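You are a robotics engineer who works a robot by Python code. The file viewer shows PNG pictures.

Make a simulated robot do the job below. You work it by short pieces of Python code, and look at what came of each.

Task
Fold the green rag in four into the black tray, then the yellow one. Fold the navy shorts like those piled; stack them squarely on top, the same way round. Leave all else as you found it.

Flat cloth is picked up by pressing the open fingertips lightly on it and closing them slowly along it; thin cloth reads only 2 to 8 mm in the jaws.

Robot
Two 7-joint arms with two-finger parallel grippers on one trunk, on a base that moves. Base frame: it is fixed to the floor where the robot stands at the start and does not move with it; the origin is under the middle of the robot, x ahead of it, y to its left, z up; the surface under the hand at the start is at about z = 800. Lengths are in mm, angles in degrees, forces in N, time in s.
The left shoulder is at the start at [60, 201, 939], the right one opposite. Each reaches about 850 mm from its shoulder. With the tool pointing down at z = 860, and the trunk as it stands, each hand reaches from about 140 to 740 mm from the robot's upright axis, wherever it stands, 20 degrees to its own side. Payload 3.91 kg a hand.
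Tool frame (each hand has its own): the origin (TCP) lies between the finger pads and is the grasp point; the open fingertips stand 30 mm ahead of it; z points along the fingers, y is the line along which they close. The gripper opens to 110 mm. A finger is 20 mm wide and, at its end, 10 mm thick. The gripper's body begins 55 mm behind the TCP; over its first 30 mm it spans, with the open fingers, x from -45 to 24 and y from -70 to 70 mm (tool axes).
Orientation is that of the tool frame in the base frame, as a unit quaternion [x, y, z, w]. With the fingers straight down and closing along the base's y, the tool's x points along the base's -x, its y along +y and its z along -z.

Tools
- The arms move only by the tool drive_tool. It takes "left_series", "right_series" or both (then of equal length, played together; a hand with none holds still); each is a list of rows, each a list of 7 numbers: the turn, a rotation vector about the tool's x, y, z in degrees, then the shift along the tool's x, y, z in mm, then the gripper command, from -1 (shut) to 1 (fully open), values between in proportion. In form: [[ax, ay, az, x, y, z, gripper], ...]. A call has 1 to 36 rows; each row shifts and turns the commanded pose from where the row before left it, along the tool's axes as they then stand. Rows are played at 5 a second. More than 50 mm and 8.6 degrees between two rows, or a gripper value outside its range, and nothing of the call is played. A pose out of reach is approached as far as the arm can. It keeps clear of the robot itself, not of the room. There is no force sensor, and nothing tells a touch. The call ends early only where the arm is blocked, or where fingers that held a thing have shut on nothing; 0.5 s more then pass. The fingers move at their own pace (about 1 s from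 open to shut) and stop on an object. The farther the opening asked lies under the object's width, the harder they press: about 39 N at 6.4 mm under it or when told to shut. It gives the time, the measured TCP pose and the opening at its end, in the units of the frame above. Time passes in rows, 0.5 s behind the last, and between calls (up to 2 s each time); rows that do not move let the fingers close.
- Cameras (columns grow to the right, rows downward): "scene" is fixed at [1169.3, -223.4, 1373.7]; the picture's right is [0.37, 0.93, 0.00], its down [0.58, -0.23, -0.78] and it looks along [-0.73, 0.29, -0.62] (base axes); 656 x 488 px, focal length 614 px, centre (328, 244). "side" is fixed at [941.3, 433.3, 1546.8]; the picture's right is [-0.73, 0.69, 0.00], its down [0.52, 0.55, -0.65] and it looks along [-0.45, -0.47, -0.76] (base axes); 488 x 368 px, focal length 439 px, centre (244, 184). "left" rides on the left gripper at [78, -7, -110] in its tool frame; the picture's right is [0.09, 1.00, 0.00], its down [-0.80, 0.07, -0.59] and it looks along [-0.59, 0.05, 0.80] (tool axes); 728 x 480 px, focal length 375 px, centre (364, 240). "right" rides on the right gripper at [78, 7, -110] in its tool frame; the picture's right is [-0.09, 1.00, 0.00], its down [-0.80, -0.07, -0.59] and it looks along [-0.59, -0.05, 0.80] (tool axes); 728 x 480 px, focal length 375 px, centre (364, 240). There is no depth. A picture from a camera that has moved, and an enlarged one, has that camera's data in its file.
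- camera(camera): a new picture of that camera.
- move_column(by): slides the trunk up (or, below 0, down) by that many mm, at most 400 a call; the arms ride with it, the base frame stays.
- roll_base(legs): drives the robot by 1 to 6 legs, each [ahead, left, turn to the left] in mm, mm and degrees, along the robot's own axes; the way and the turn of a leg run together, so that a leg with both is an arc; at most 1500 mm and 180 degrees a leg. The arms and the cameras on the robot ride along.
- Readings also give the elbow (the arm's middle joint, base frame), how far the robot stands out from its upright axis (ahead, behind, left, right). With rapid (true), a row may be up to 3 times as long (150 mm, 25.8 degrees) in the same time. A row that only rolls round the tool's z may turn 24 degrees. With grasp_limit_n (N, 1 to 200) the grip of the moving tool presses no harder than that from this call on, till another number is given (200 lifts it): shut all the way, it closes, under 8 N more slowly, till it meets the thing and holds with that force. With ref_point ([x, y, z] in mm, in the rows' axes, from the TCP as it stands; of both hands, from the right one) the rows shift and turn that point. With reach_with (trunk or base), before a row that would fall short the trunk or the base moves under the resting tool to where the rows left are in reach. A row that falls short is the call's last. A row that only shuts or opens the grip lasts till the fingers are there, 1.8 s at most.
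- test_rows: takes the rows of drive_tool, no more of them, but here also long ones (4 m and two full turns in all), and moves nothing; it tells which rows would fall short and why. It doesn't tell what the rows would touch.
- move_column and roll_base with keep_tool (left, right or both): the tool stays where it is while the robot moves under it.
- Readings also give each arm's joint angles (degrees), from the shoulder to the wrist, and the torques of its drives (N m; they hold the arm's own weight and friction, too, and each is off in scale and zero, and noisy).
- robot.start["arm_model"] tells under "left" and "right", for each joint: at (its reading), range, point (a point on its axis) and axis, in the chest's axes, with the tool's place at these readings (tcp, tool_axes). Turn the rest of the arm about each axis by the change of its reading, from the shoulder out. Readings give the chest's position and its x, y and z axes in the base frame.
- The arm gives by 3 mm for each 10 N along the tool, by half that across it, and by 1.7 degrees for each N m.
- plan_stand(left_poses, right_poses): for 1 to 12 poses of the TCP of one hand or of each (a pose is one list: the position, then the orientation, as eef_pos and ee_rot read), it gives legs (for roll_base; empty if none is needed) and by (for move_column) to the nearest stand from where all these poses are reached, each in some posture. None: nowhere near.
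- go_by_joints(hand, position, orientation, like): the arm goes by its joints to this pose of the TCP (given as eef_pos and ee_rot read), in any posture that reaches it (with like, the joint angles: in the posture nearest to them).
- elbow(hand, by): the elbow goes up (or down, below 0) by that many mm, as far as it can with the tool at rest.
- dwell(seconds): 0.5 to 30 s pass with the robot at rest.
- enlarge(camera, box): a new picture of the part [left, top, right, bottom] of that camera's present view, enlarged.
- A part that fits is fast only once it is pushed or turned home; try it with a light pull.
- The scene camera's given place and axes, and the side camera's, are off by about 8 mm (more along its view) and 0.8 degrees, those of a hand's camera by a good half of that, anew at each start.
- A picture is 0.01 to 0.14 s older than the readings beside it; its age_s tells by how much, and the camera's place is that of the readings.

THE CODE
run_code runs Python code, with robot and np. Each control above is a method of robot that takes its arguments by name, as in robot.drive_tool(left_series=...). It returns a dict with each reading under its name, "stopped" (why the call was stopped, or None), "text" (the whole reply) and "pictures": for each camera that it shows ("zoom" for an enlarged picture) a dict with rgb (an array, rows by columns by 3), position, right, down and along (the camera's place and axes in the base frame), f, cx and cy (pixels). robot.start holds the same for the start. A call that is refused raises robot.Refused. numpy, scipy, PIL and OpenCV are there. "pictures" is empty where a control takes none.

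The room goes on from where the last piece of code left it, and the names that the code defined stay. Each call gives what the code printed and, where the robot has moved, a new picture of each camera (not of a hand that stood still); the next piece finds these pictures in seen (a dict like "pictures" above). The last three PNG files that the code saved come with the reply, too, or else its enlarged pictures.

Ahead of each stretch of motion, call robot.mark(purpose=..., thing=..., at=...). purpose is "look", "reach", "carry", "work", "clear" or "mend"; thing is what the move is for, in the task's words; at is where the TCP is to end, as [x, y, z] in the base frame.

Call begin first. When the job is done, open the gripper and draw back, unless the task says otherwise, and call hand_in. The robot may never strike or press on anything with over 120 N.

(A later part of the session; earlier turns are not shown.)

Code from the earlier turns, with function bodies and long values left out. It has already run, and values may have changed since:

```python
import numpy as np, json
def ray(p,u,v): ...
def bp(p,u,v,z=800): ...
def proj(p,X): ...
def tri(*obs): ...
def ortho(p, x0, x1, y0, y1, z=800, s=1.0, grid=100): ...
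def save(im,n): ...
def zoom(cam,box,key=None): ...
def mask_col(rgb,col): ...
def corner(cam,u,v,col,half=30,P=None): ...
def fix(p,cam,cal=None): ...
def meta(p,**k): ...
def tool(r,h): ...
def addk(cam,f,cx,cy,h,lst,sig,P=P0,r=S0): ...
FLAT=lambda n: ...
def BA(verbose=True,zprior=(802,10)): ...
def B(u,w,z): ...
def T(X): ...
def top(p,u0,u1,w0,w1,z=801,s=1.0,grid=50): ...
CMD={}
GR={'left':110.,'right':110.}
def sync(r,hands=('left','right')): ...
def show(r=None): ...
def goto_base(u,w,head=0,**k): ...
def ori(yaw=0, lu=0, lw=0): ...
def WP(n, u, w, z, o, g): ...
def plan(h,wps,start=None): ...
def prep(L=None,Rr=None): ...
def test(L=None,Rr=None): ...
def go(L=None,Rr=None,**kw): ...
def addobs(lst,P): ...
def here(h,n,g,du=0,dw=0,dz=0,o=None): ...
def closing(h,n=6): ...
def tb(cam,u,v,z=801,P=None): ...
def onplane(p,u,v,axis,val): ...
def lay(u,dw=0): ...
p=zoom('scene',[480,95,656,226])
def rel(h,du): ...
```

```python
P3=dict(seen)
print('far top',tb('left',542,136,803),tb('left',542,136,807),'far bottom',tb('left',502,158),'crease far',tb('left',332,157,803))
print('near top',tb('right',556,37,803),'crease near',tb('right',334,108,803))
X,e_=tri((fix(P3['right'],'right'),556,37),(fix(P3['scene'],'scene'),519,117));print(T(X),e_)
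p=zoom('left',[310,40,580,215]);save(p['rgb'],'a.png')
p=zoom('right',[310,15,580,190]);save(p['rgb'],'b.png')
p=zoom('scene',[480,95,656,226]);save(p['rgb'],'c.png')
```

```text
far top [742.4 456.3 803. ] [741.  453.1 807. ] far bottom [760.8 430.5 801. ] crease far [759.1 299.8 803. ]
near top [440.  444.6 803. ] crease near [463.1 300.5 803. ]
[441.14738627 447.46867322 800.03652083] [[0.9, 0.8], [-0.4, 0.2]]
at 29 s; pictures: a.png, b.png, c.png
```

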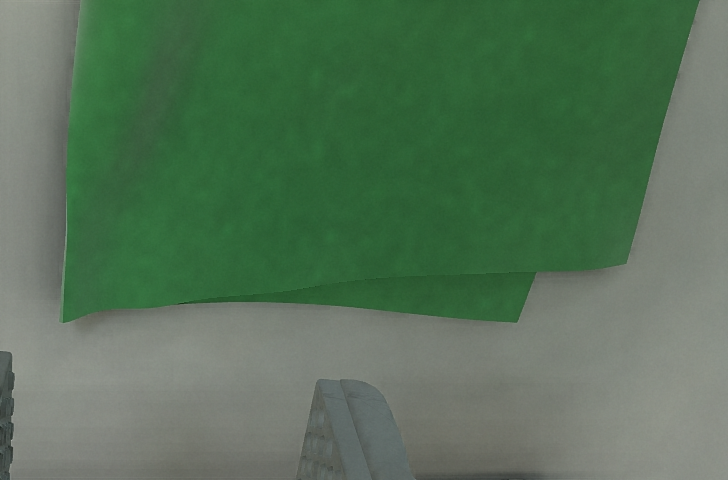

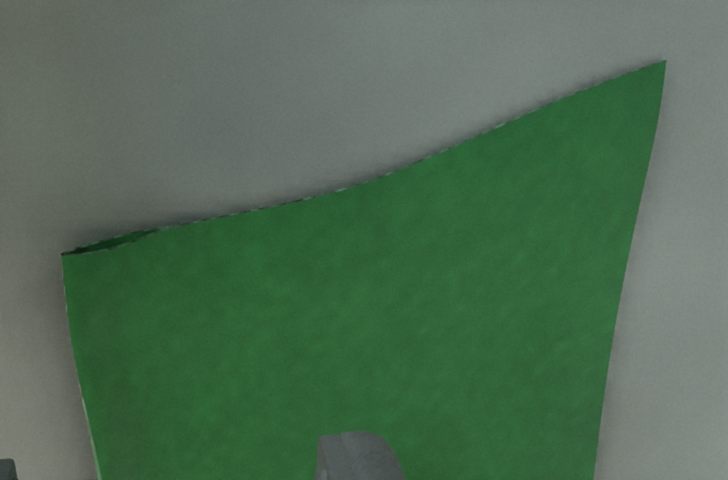

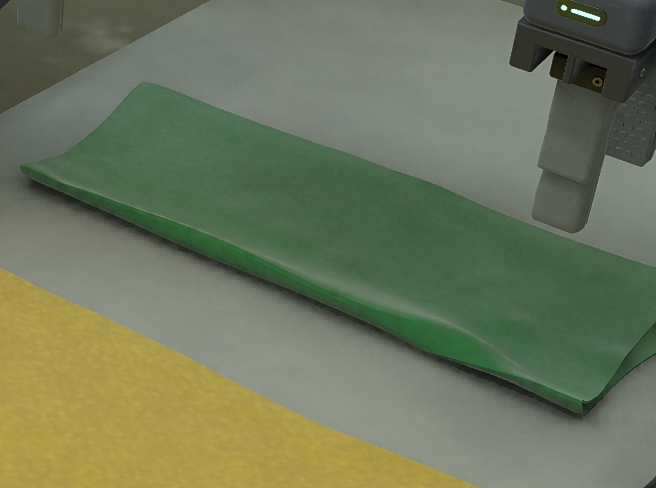

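```python
OL=ori(-90);OR=ori(90)
Lw=[WP(12,716,447.5,850,OL,36),WP(3,716,447.5,806,OL,36),WP(2,716.5,448,798,OL,36)]
Rw=[WP(13,590,290,880,OR,48),WP(4,590,290,880,OR,48)]
test(Lw,Rw)
robot.mark(purpose='mend',thing='green rag',at=B(716,448,830).tolist())
r=go([WP(13,716,447.5,830,OL,36)],[WP(13,590,290,880,OR,48)])
```

```text
left 17 rows; max step 21.9 max turn 7.6
right 17 rows; max step 16.2 max turn 7.0
every row is in reach
left 13 rows; max step 13.2 max turn 7.0
right 13 rows; max step 9.5 max turn 7.0
t 33.2 stopped: None base [50.6, 364.7, 21.3] chest z 1059.3
left tip [715.4 446.  832.2] err [-0.7 -1.6  2.2] ang 0.4 w 35.3 q [0.8, 52.3, 14.7, 85.7, -40.8, 53.7, -53.5] tq [-7.02, -21.01, 1.77, -4.95, 0.07, -0.02, 0.01]
right tip [589.3 289.5 880.6] err [-0.8 -0.4  0.6] ang 0.2 w 46.9 q [-11.7, 42.8, 21.1, 106.1, -42.0, 51.9, -29.6] tq [-3.16, -12.86, 3.84, -5.3, -0.15, 0.13, -0.01]
at 33 s; pictures: scene, right, left, side
```

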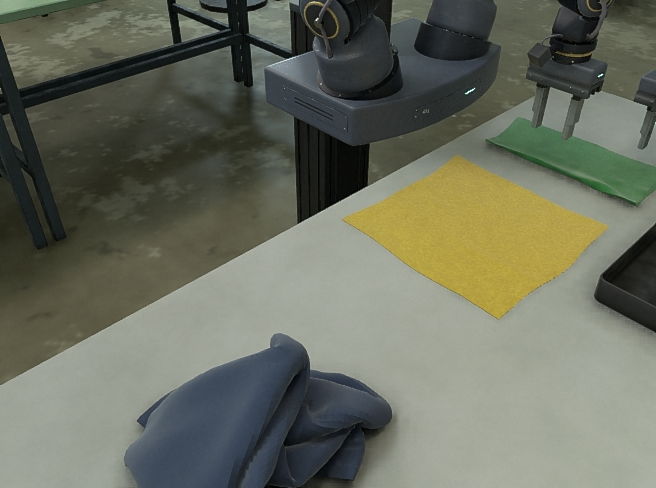

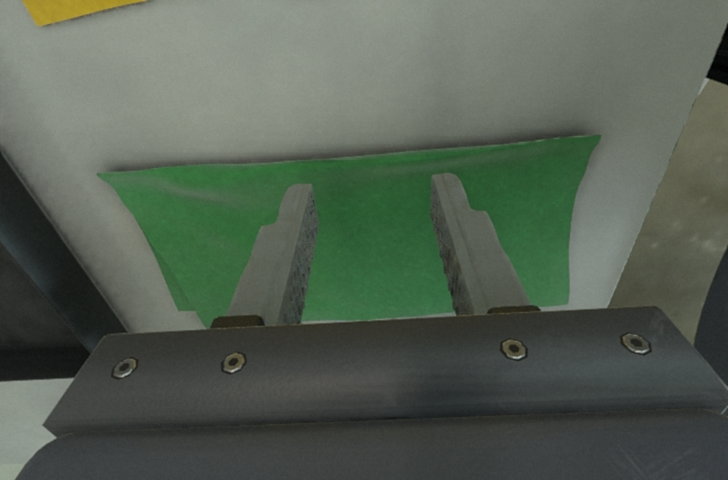

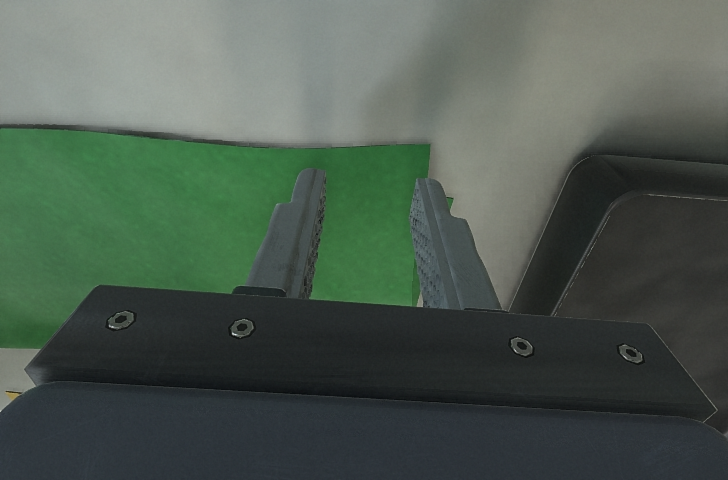

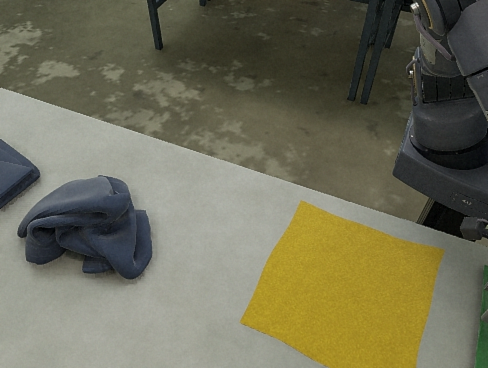

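```python
def bias(h,d): CMD[h]=(CMD[h][0]+B(*d),CMD[h][1])
bias('left',(-0.7,-1.2,1.9));bias('right',(-0.5,-0.8,0.3))
P4=dict(seen)
print(tb('left',430,144,802),tb('left',452,198),tb('left',300,147,802),tb('left',60,127,804))
p=zoom('left',[0,90,300,230]);save(p['rgb'],'a.png')
save(np.hstack([top(fix(P4['left'],'left'),420,800,270,490,z=803,s=2),top(fix(P4['right'],'right'),420,800,270,490,z=803,s=2)]),'b.png')
```

```text
[742.2 458.4 802. ] [759.3 430.5 801. ] [681.8 451.5 802. ] [574.8 452.2 804. ]
at 33 s; pictures: a.png, b.png
```

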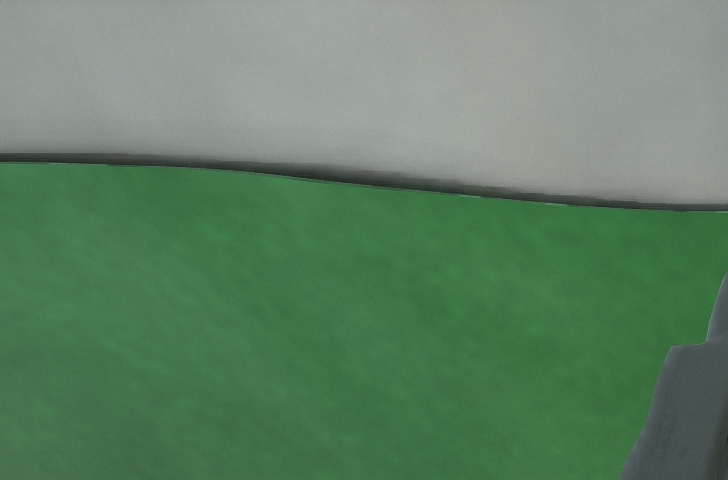

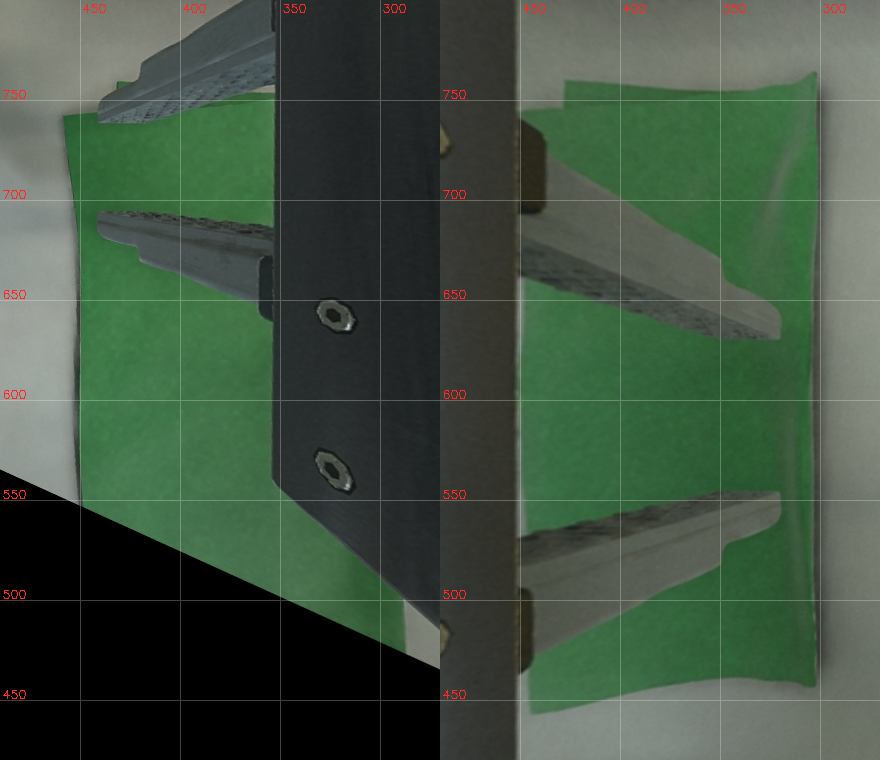

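```python
robot.mark(purpose='mend',thing='green rag',at=B(717,450,829).tolist())
r=go([WP(3,717,450,806,OL,34),WP(2,717,450,799.7,OL,34),WP(3,717,450,799.5,OL,12),WP(1,717,450,799.5,OL,0)])
```

```text
left 9 rows; max step 11.2 max turn 0.0
t 41.0 stopped: None base [50.6, 364.7, 21.3] chest z 1059.3
left tip [717.7 449.8 801.3] err [ 0.6 -0.1  1.8] ang 0.2 w 2.9 q [1.9, 55.8, 13.6, 84.9, -41.8, 50.5, -53.6] tq [-6.34, -18.72, 1.14, -3.72, 0.1, 0.11, 0.0]
right tip [589.3 289.4 880.7] err [-0.3  0.3  0.4] ang 0.2 w 46.9 q [-11.6, 42.8, 21.1, 106.1, -41.9, 51.9, -29.7] tq [-3.79, -12.39, 3.64, -5.04, -0.2, 0.03, 0.05]
at 41 s; pictures: scene, left, side
```

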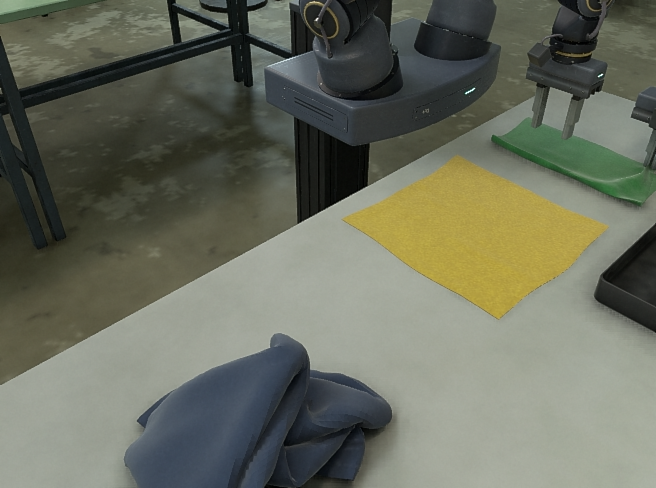

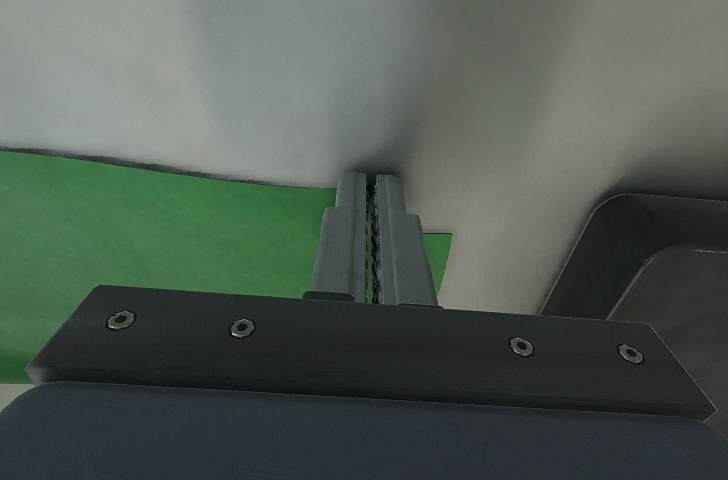

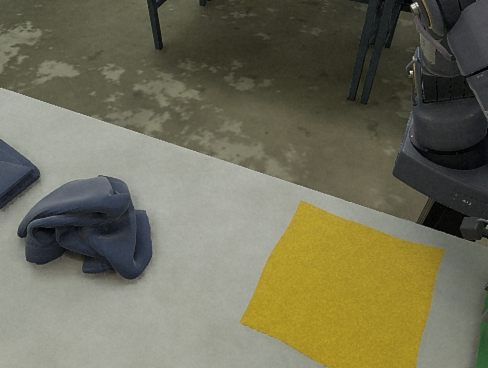

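```python
def snap(*cams):
    out={}
    for c in cams: out[c]=robot.camera(camera=c)['pictures'][c]
    return out
P5=snap('right');print(tb('left',452,233))
save(np.hstack([top(fix(P4['right'],'right'),420,800,270,490,z=803,s=2),top(fix(P5['right'],'right'),420,800,270,490,z=803,s=2)]),'b.png')
p=zoom('scene',[480,95,656,226]);save(p['rgb'],'c.png')
```

```text
[755.9 433.  801. ]
at 41 s; pictures: b.png, c.png
```

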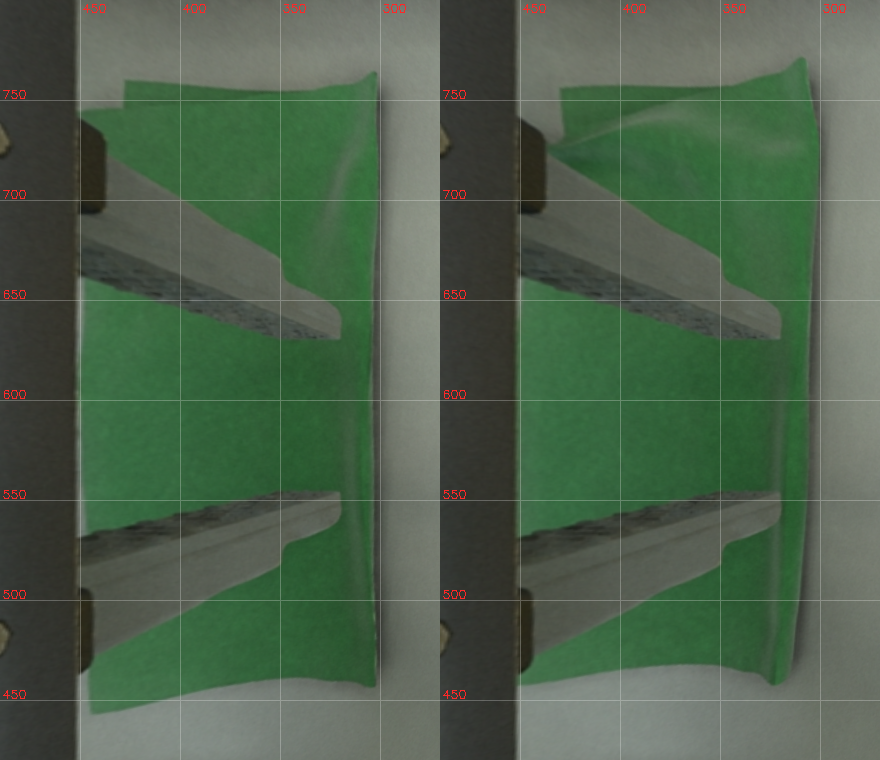

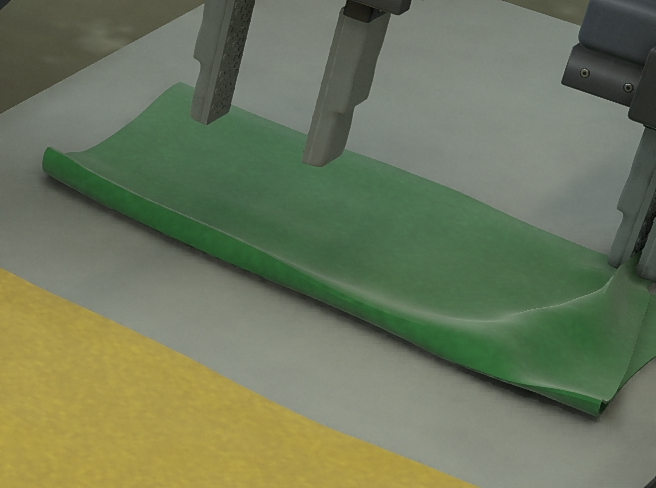

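```python
robot.mark(purpose='mend',thing='green rag',at=B(715,425,836).tolist())
r=go([WP(2,716.5,446,815,OL,0),WP(3,714,422,815,OL,0),WP(2,714,424,806,OL,0)])
P5=snap('right')
save(top(fix(P5['right'],'right'),420,800,270,490,z=803,s=2),'b.png')
p=zoom('scene',[480,95,656,226]);save(p['rgb'],'c.png')
```

```text
left 7 rows; max step 10.9 max turn 0.0
t 42.8 stopped: None base [50.6, 364.7, 21.3] chest z 1059.3
left tip [713.9 424.2 806. ] err [-0.   0.3  0. ] ang 0.1 w 2.9 q [-1.2, 56.4, 13.6, 84.6, -41.3, 51.3, -50.9] tq [-7.84, -20.92, 1.89, -4.96, 0.08, -0.04, 0.02]
right tip [589.4 289.4 880.7] err [-0.2  0.2  0.4] ang 0.2 w 46.9 q [-11.6, 42.7, 21.1, 106.1, -41.9, 51.9, -29.7] tq [-3.87, -12.43, 3.7, -4.9, -0.28, 0.02, 0.06]
at 43 s; pictures: scene, left, side, b.png, c.png
```

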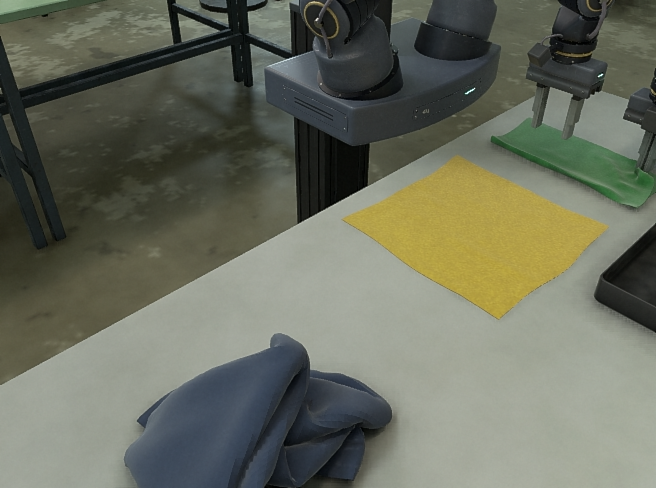

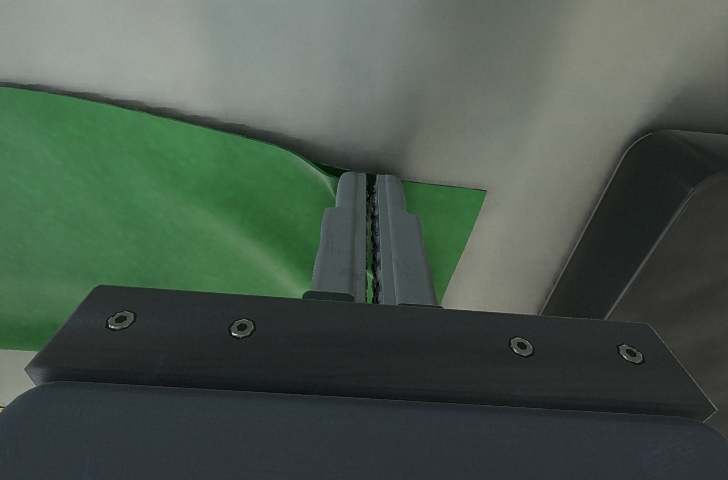

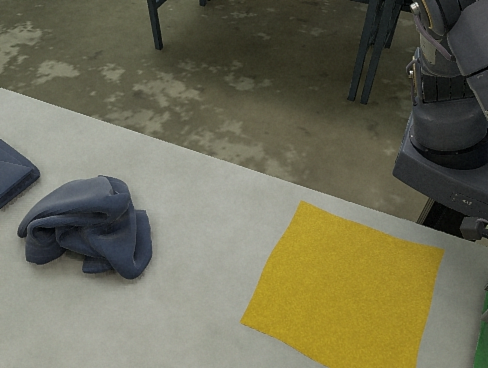

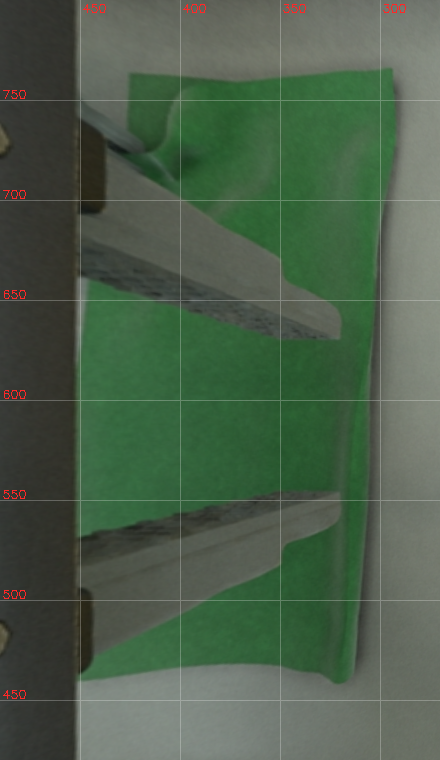

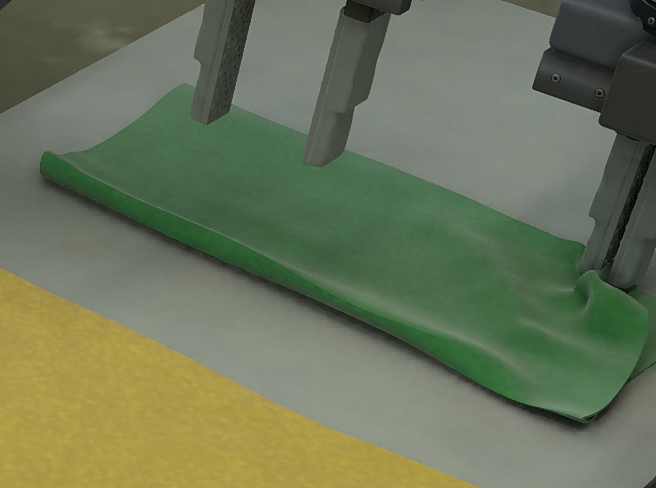

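```python
robot.mark(purpose='clear',thing='green rag',at=B(660,440,900).tolist())
r=go([WP(1,717,425,806,OL,14),WP(3,730,425,808,OL,50),WP(3,728,428,845,OL,50),WP(4,640,445,880,OL,48)])
P5=snap('right')
save(np.hstack([top(fix(seen['left'],'left'),420,800,270,490,z=803,s=2) if False else top(fix(r['pictures']['left'],'left'),420,800,270,490,z=803,s=2),top(fix(P5['right'],'right'),420,800,270,490,z=803,s=2)]),'b.png')
p=zoom('scene',[480,95,656,226]);save(p['rgb'],'c.png')
```

```text
left 11 rows; max step 34.1 max turn 0.0
t 45.6 stopped: None base [50.6, 364.7, 21.3] chest z 1059.1
left tip [640.4 445.1 880.3] err [0.3 0.1 0.3] ang 0.2 w 47.1 q [-0.1, 38.9, 17.0, 102.4, -39.5, 52.3, -47.7] tq [-5.83, -17.47, 2.0, -5.05, 0.15, 0.14, -0.06]
right tip [589.7 289.4 880.4] err [0.1 0.2 0.1] ang 0.2 w 46.9 q [-11.6, 42.8, 21.1, 106.0, -41.9, 52.0, -29.7] tq [-3.98, -12.62, 3.54, -4.45, -0.23, 0.01, 0.11]
Traceback (most recent call last):
  File "code25", line 5, in <module>
    save(np.hstack([top(fix(seen['left'],'left'),420,800,270,490,z=803,s=2) if False else top(fix(r['pictures']['left'],'left'),420,800,270,490,z=803,s=2),top(fix(P5['right'],'right'),420,800,270,490,z=803,s=2)]),'b.png')
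                                                                                                  ~~~~~~~~~~~~~^^^^^^^^
KeyError: 'left'
at 46 s; pictures: scene, left, side
```

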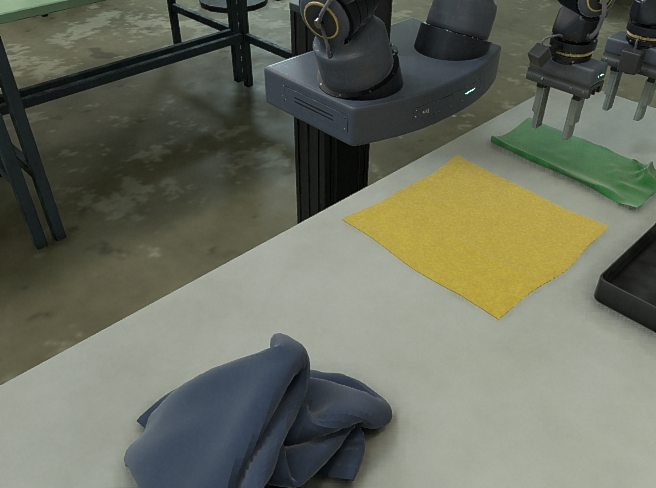

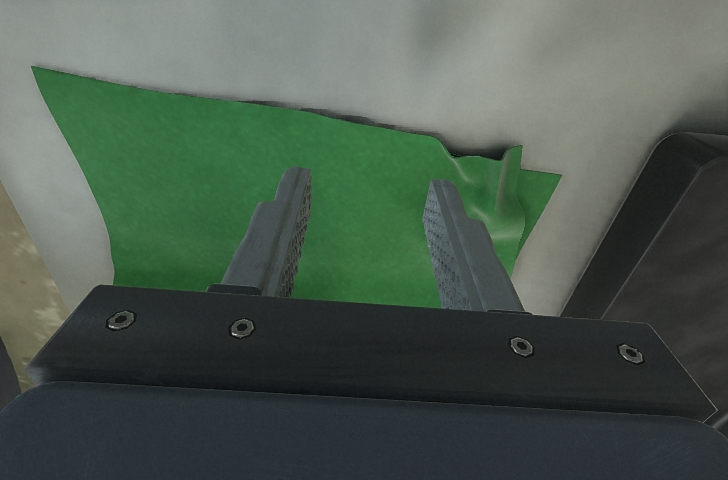

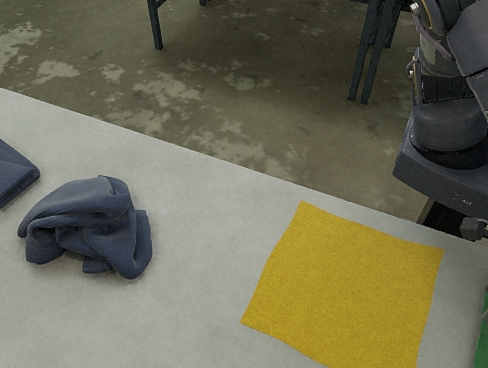

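```python
P6=dict(seen);P6.update(snap('right'))
save(np.hstack([top(fix(P6['left'],'left'),420,800,270,490,z=803,s=2),top(fix(P6['right'],'right'),420,800,270,490,z=803,s=2)]),'b.png')
p=zoom('scene',[560,140,656,212]);save(p['rgb'],'c.png')
p=zoom('left',[400,110,600,260]);save(p['rgb'],'a.png')
```

```text
at 46 s; pictures: b.png, c.png, a.png
```

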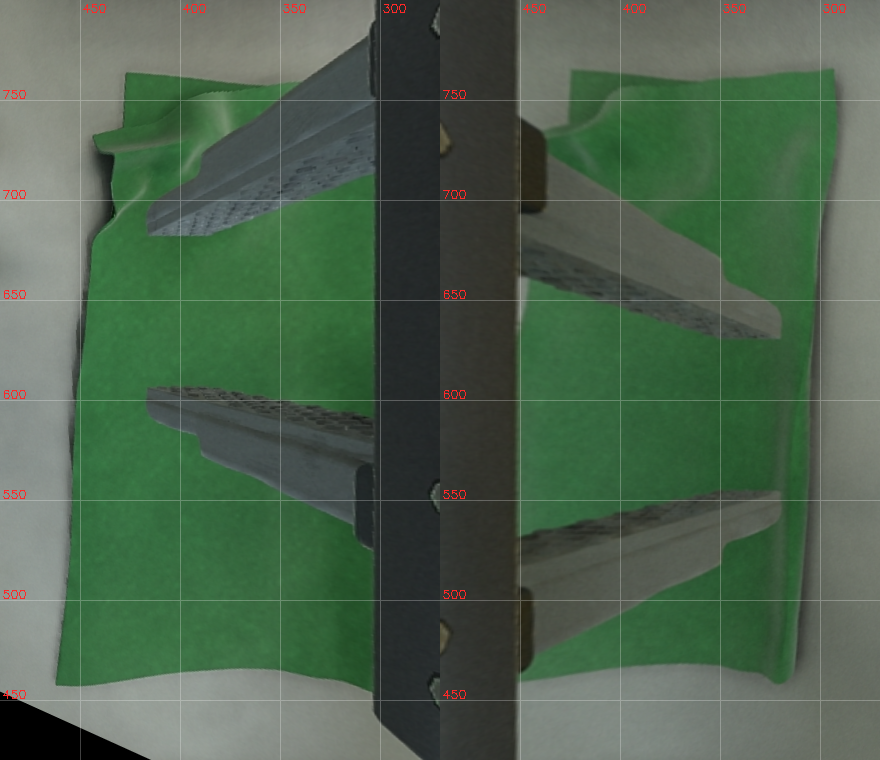

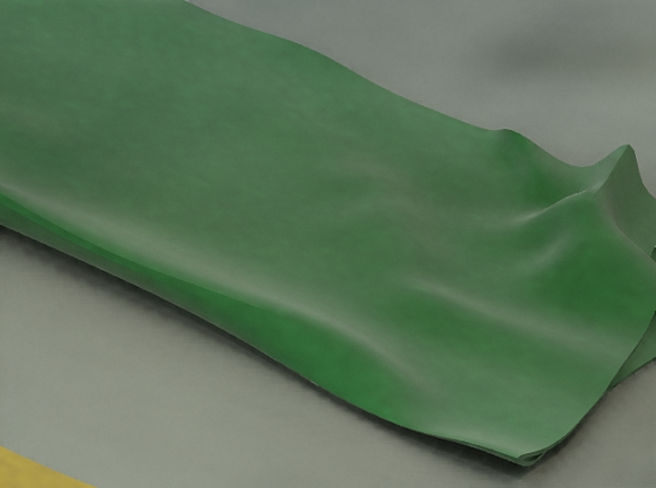

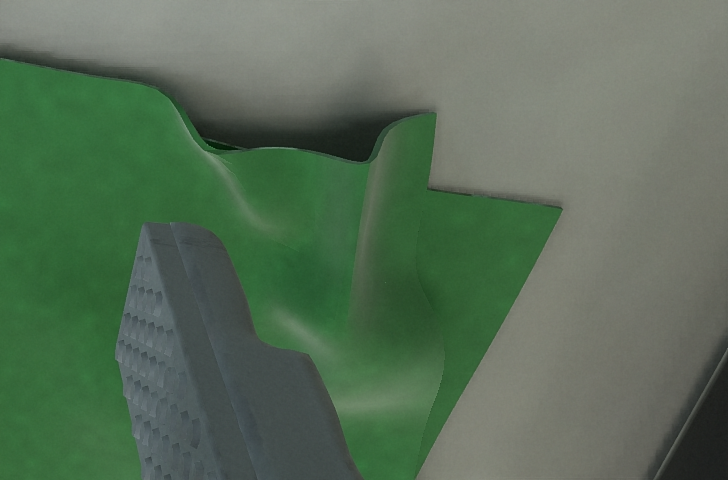

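```python
def fold2(h,wp,wt,ln,up=612):
    s=1 if h=='left' else -1;y=-90*s
    return [WP(6,up,wp,830,ori(y,0,s*ln),48),WP(3,up,wp,803,ori(y,0,s*ln),48),WP(7,up+20,wp,985,ori(y,-12,s*ln),0),WP(10,1005,wt,975,ori(y,-50,s*ln),0),WP(2,1000,wt,950,ori(y,-50,s*ln),0),WP(8,872,wt,815,ori(y,-27,s*ln),0)]
for ln in (0,4,8):
    test(fold2('left',430,403,ln),fold2('right',320,293,ln))
```

```text
left 36 rows; max step 52.7 max turn 3.8
right 36 rows; max step 52.7 max turn 3.8
every row is in reach
left 36 rows; max step 52.7 max turn 3.8
right 36 rows; max step 52.7 max turn 3.8
every row is in reach
left 36 rows; max step 52.7 max turn 3.8
right 36 rows; max step 52.7 max turn 3.8
every row is in reach
at 46 s; pictures: scene, side
```

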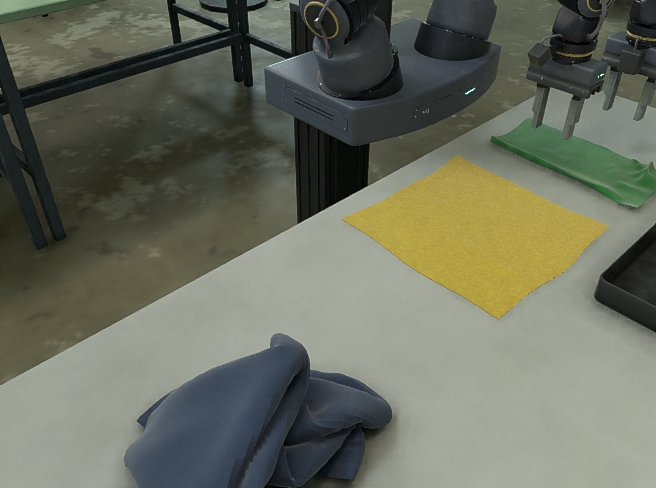

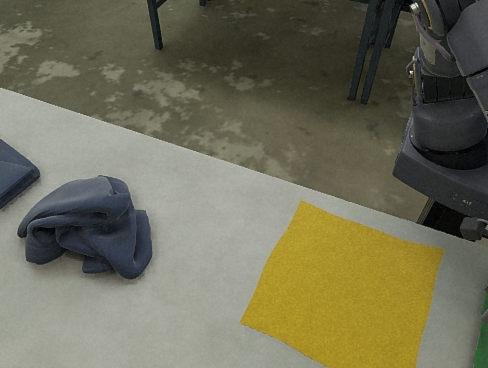

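```python
OL2=ori(-90-1,0,4);OR2=ori(90-1,0,-4)
robot.mark(purpose='reach',thing='green rag',at=B(613,430,833).tolist())
r=go([WP(5,613,428,825,OL2,50),WP(3,613,428,802,OL2,50)],[WP(5,611,319,825,OR2,50),WP(3,611,319,802,OR2,50)])
```

```text
left 8 rows; max step 16.0 max turn 0.8
right 8 rows; max step 16.9 max turn 0.8
t 47.8 stopped: None base [50.6, 364.7, 21.3] chest z 1059.2
left tip [613.2 428.1 802.9] err [0.2 0.1 0.9] ang 0.1 w 47.3 q [0.2, 46.5, 12.8, 108.8, -45.3, 36.9, -42.4] tq [-5.51, -15.23, 1.41, -3.66, 0.09, -0.11, -0.02]
right tip [610.6 319.  802.8] err [-0.5 -0.1  0.8] ang 0.2 w 50.0 q [-11.8, 55.3, 16.7, 101.3, -46.6, 41.0, -27.0] tq [-3.6, -13.27, 3.34, -4.09, -0.23, 0.09, -0.01]
at 48 s; pictures: scene, right, left, side
```

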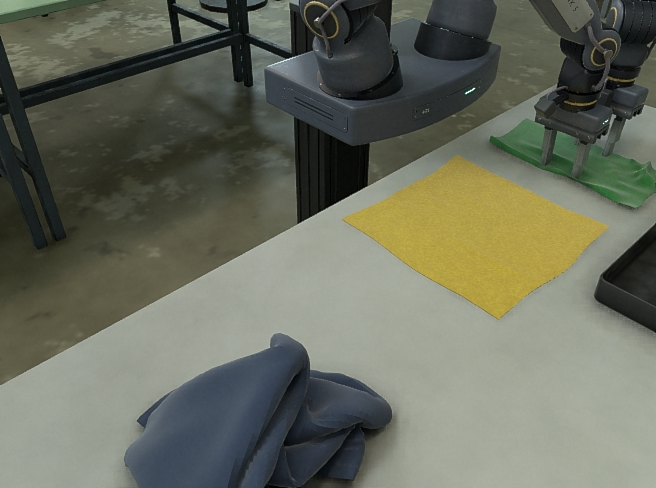

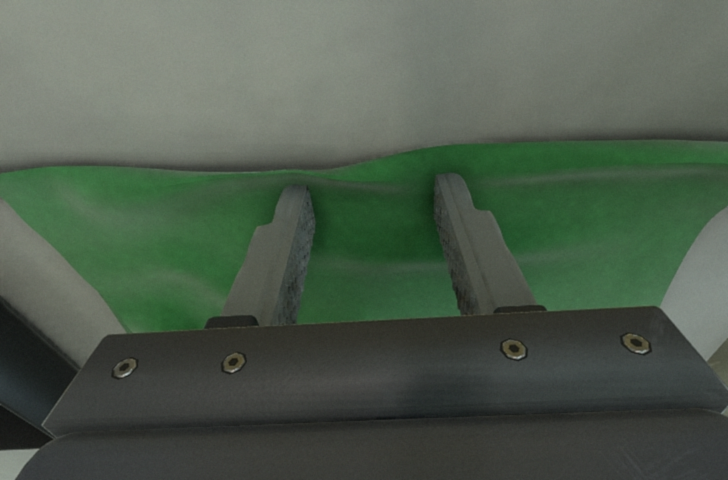

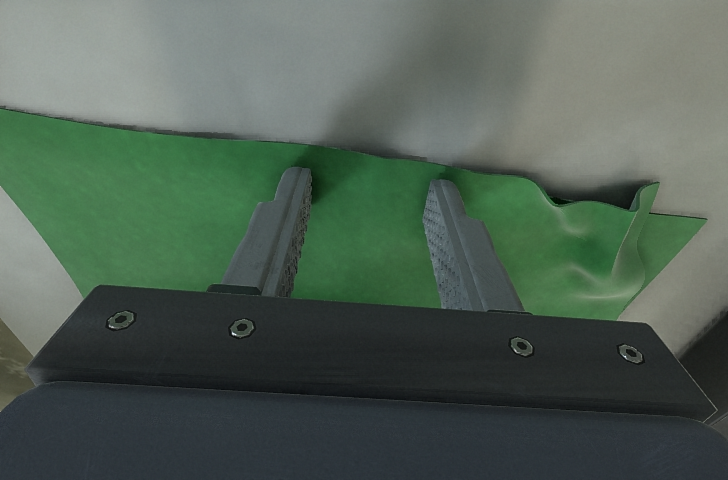

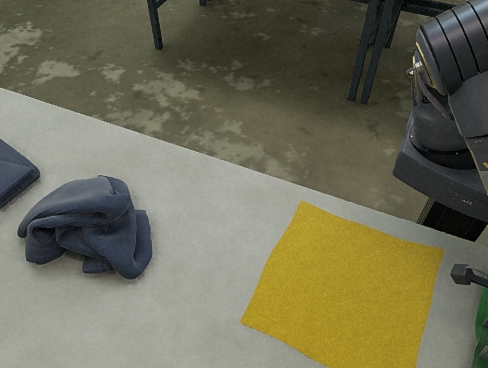

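```python
def pinch(h,dz=-1.2,n=4): return [here(h,1,GR[h],dz=dz),here(h,n,12,dz=dz),here(h,1,0,dz=dz)]
r=go(pinch('left'),pinch('right'))
```

```text
left 6 rows; max step 1.2 max turn 0.0
right 6 rows; max step 1.2 max turn 0.0
t 55.3 stopped: None base [50.6, 364.7, 21.3] chest z 1059.1
left tip [613.2 427.6 802.8] err [ 0.2 -0.5  2. ] ang 0.1 w 8.6 q [0.1, 46.6, 12.8, 108.7, -45.3, 37.0, -42.3] tq [-5.35, -15.13, 0.97, -3.16, 0.07, -0.04, -0.03]
right tip [610.8 319.4 802.6] err [-0.3  0.4  1.8] ang 0.2 w 4.0 q [-11.8, 55.4, 16.7, 101.1, -46.5, 41.1, -27.1] tq [-3.31, -12.6, 2.31, -3.86, -0.42, 0.02, 0.06]
at 55 s; pictures: scene, right, left, side
```

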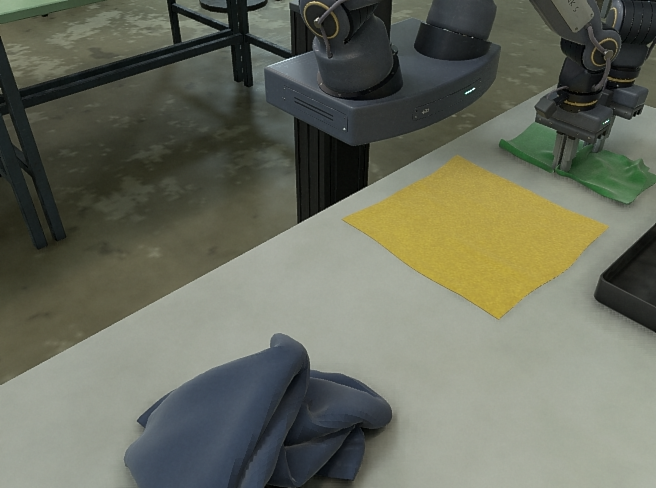

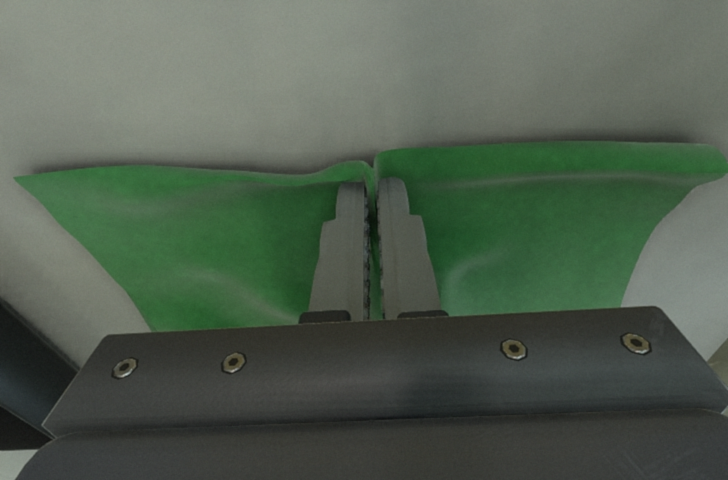

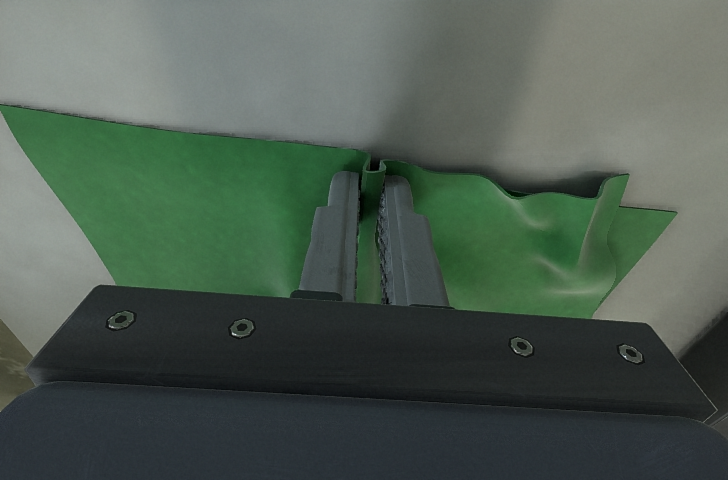

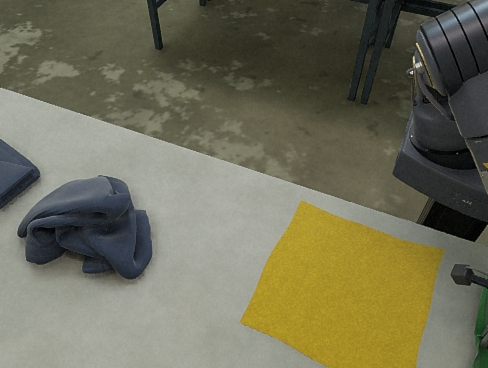

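```python
print('top near',tb('left',0,105,803),'top far',tb('left',629,174,803),'bot far',tb('left',677,211),'crease far',tb('right',14,178,803),'near',tb('scene',499,141,810))
robot.mark(purpose='work',thing='green rag',at=B(740,375,1030).tolist())
def o2(h,lu,ln=4): s=1 if h=='left' else -1; return ori(-90*s,lu,s*ln)
r=go([WP(3,613,428,845,o2('left',0),0),WP(8,700,415,1000,o2('left',-15),0)],[WP(3,611,318.5,845,o2('right',0),0),WP(8,699,305.5,1000,o2('right',-15),0)])
```

```text
top near [478.1 454.3 803. ] top far [714.7 445.3 803. ] bot far [746.4 428.4 801. ] crease far [752.3 294.2 803. ] near [481.1 314.7 810. ]
left 11 rows; max step 28.1 max turn 1.9
right 11 rows; max step 28.2 max turn 1.9
t 58.0 stopped: None base [50.6, 364.7, 21.3] chest z 1059.1
left tip [ 700.   414.5 1000.6] err [ 0.  -0.5  0.6] ang 0.2 w 8.4 q [-4.5, 29.5, 20.8, 94.9, -38.1, 54.9, -49.2] tq [-4.59, -16.26, 1.58, -6.23, -0.19, -0.26, 0.02]
right tip [ 698.3  305.4 1000.9] err [-0.8 -0.1  0.9] ang 0.1 w 3.6 q [-12.5, 37.3, 24.4, 89.3, -42.9, 58.7, -37.8] tq [-3.66, -13.72, 2.92, -6.68, -0.56, -0.13, 0.06]
at 58 s; pictures: scene, right, left, side
```

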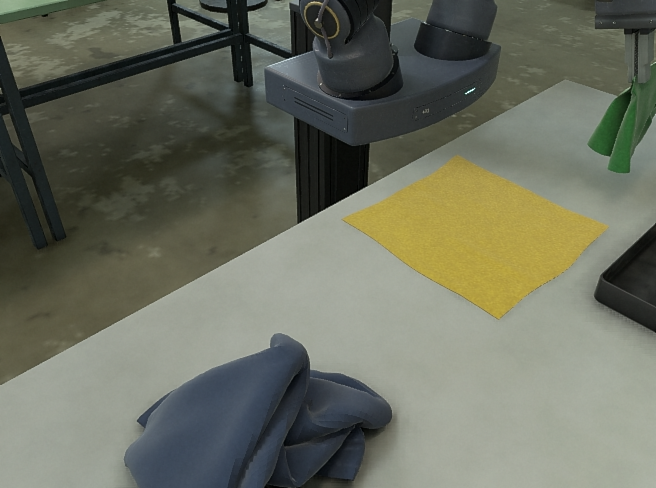

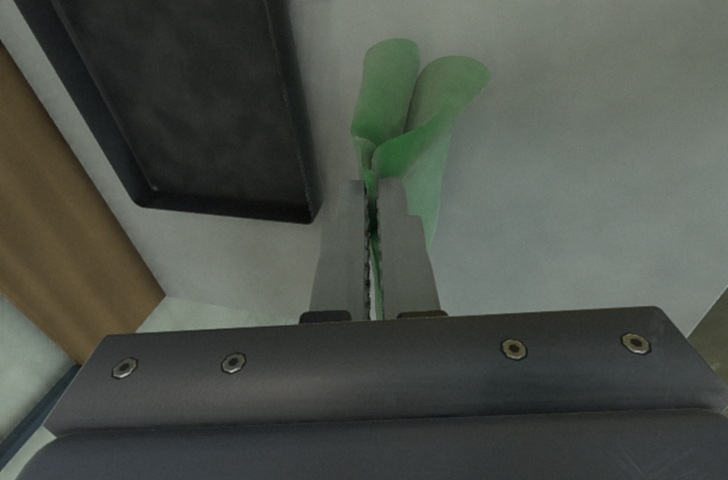

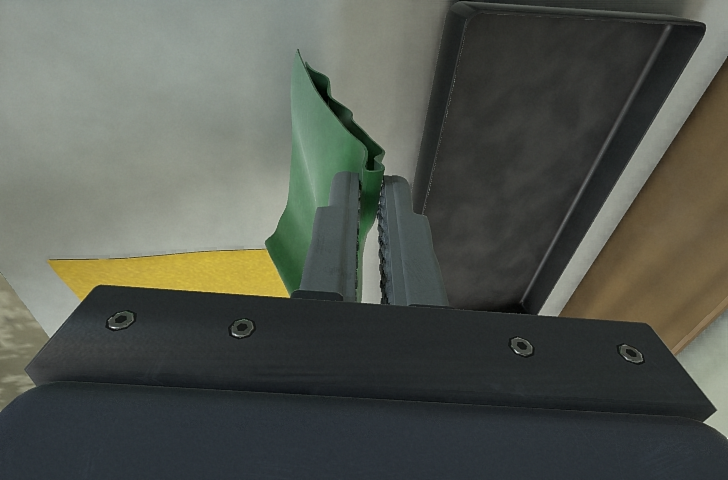

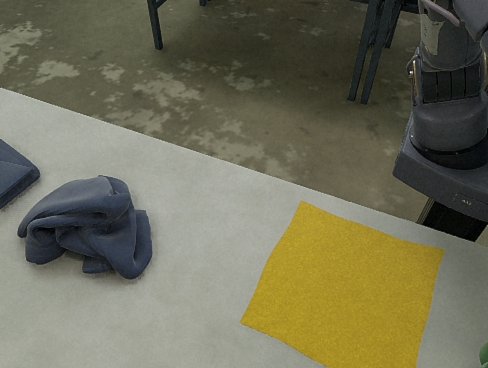

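```python
P7=dict(seen)
save(np.vstack([np.hstack([top(fix(P7[c],c),780,1180,0,500,z=z,s=1.3) for c in('left','right')]) for z in(803,837)]),'a.png')
p=zoom('scene',[560,70,656,190]);save(p['rgb'],'c.png')
fs=fix(P7['scene'],'scene')
for q in((590,145),(620,173)): print(onplane(fs,*q,1,305))
```

```text
[654.3 305.  874.9]
[715.2 305.  847.5]
at 60 s; pictures: a.png, c.png
```

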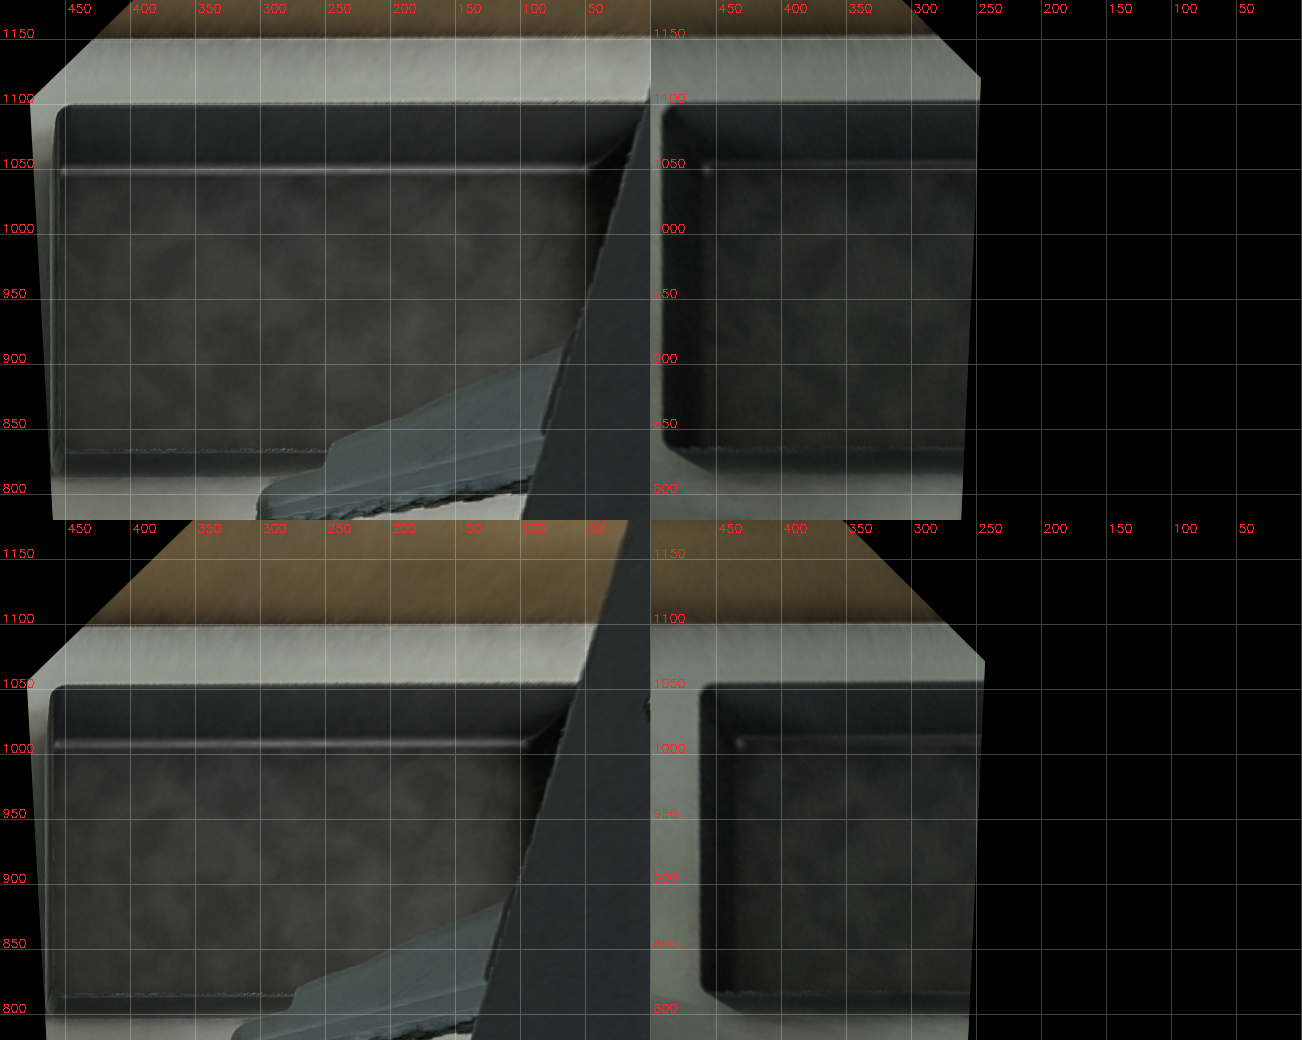

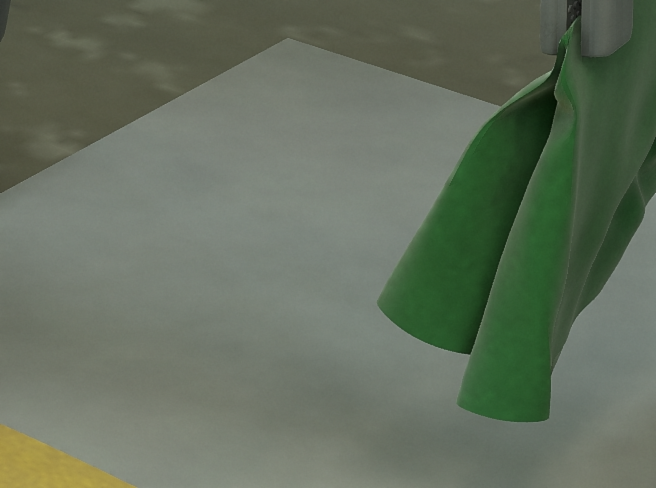

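```python
def carry(h,wt,uend=1025,t=-55): return [WP(5,870,wt,1003,o2(h,-35),0),WP(6,uend,wt,968,o2(h,t),0)]
def laytray(h,wt,u0=1025): return [WP(3,u0-35,wt,925,o2(h,-50),0),WP(4,935,wt,872,o2(h,-40),0),WP(5,872,wt,818,o2(h,-28),0)]
test(carry('left',409)+laytray('left',409),carry('right',300)+laytray('right',300))
```

```text
left 23 rows; max step 35.2 max turn 4.0
right 23 rows; max step 35.4 max turn 4.0
every row is in reach
at 60 s; pictures: scene, side
```

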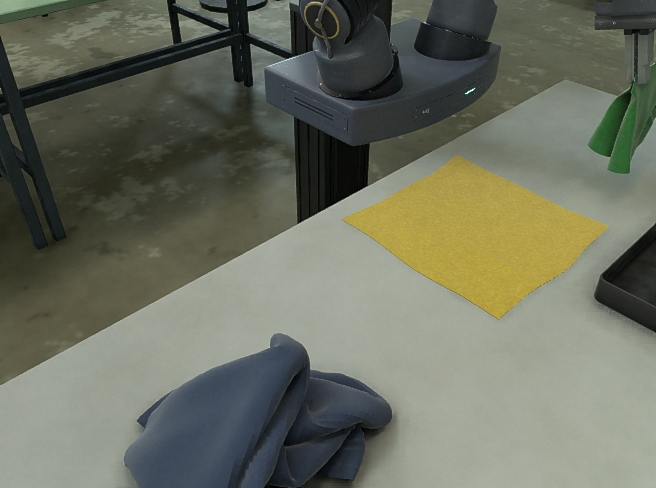

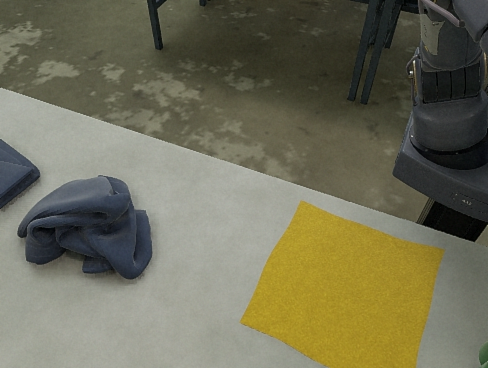

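```python
robot.mark(purpose='carry',thing='green rag',at=B(858,355,845).tolist())
r=go(carry('left',409,1022),carry('right',300,1022))
```

```text
left 11 rows; max step 35.4 max turn 4.0
right 11 rows; max step 35.6 max turn 4.0
t 62.3 stopped: None base [50.6, 364.7, 21.3] chest z 1059.1
left tip [1021.8  407.4  969.2] err [-0.1 -1.4  1.2] ang 0.4 w 2.9 q [-7.3, 66.4, 7.3, 47.2, -63.2, 22.2, -45.0] tq [-7.57, -26.25, 0.49, -7.88, -0.29, -0.58, -0.05]
right tip [1021.   299.4  969.4] err [-0.9 -0.6  1.4] ang 0.2 w 3.4 q [-13.2, 72.4, 10.0, 39.8, -68.1, 28.3, -39.8] tq [-5.3, -19.96, 1.65, -7.81, -0.64, -0.47, -0.03]
at 62 s; pictures: scene, right, left, side
```

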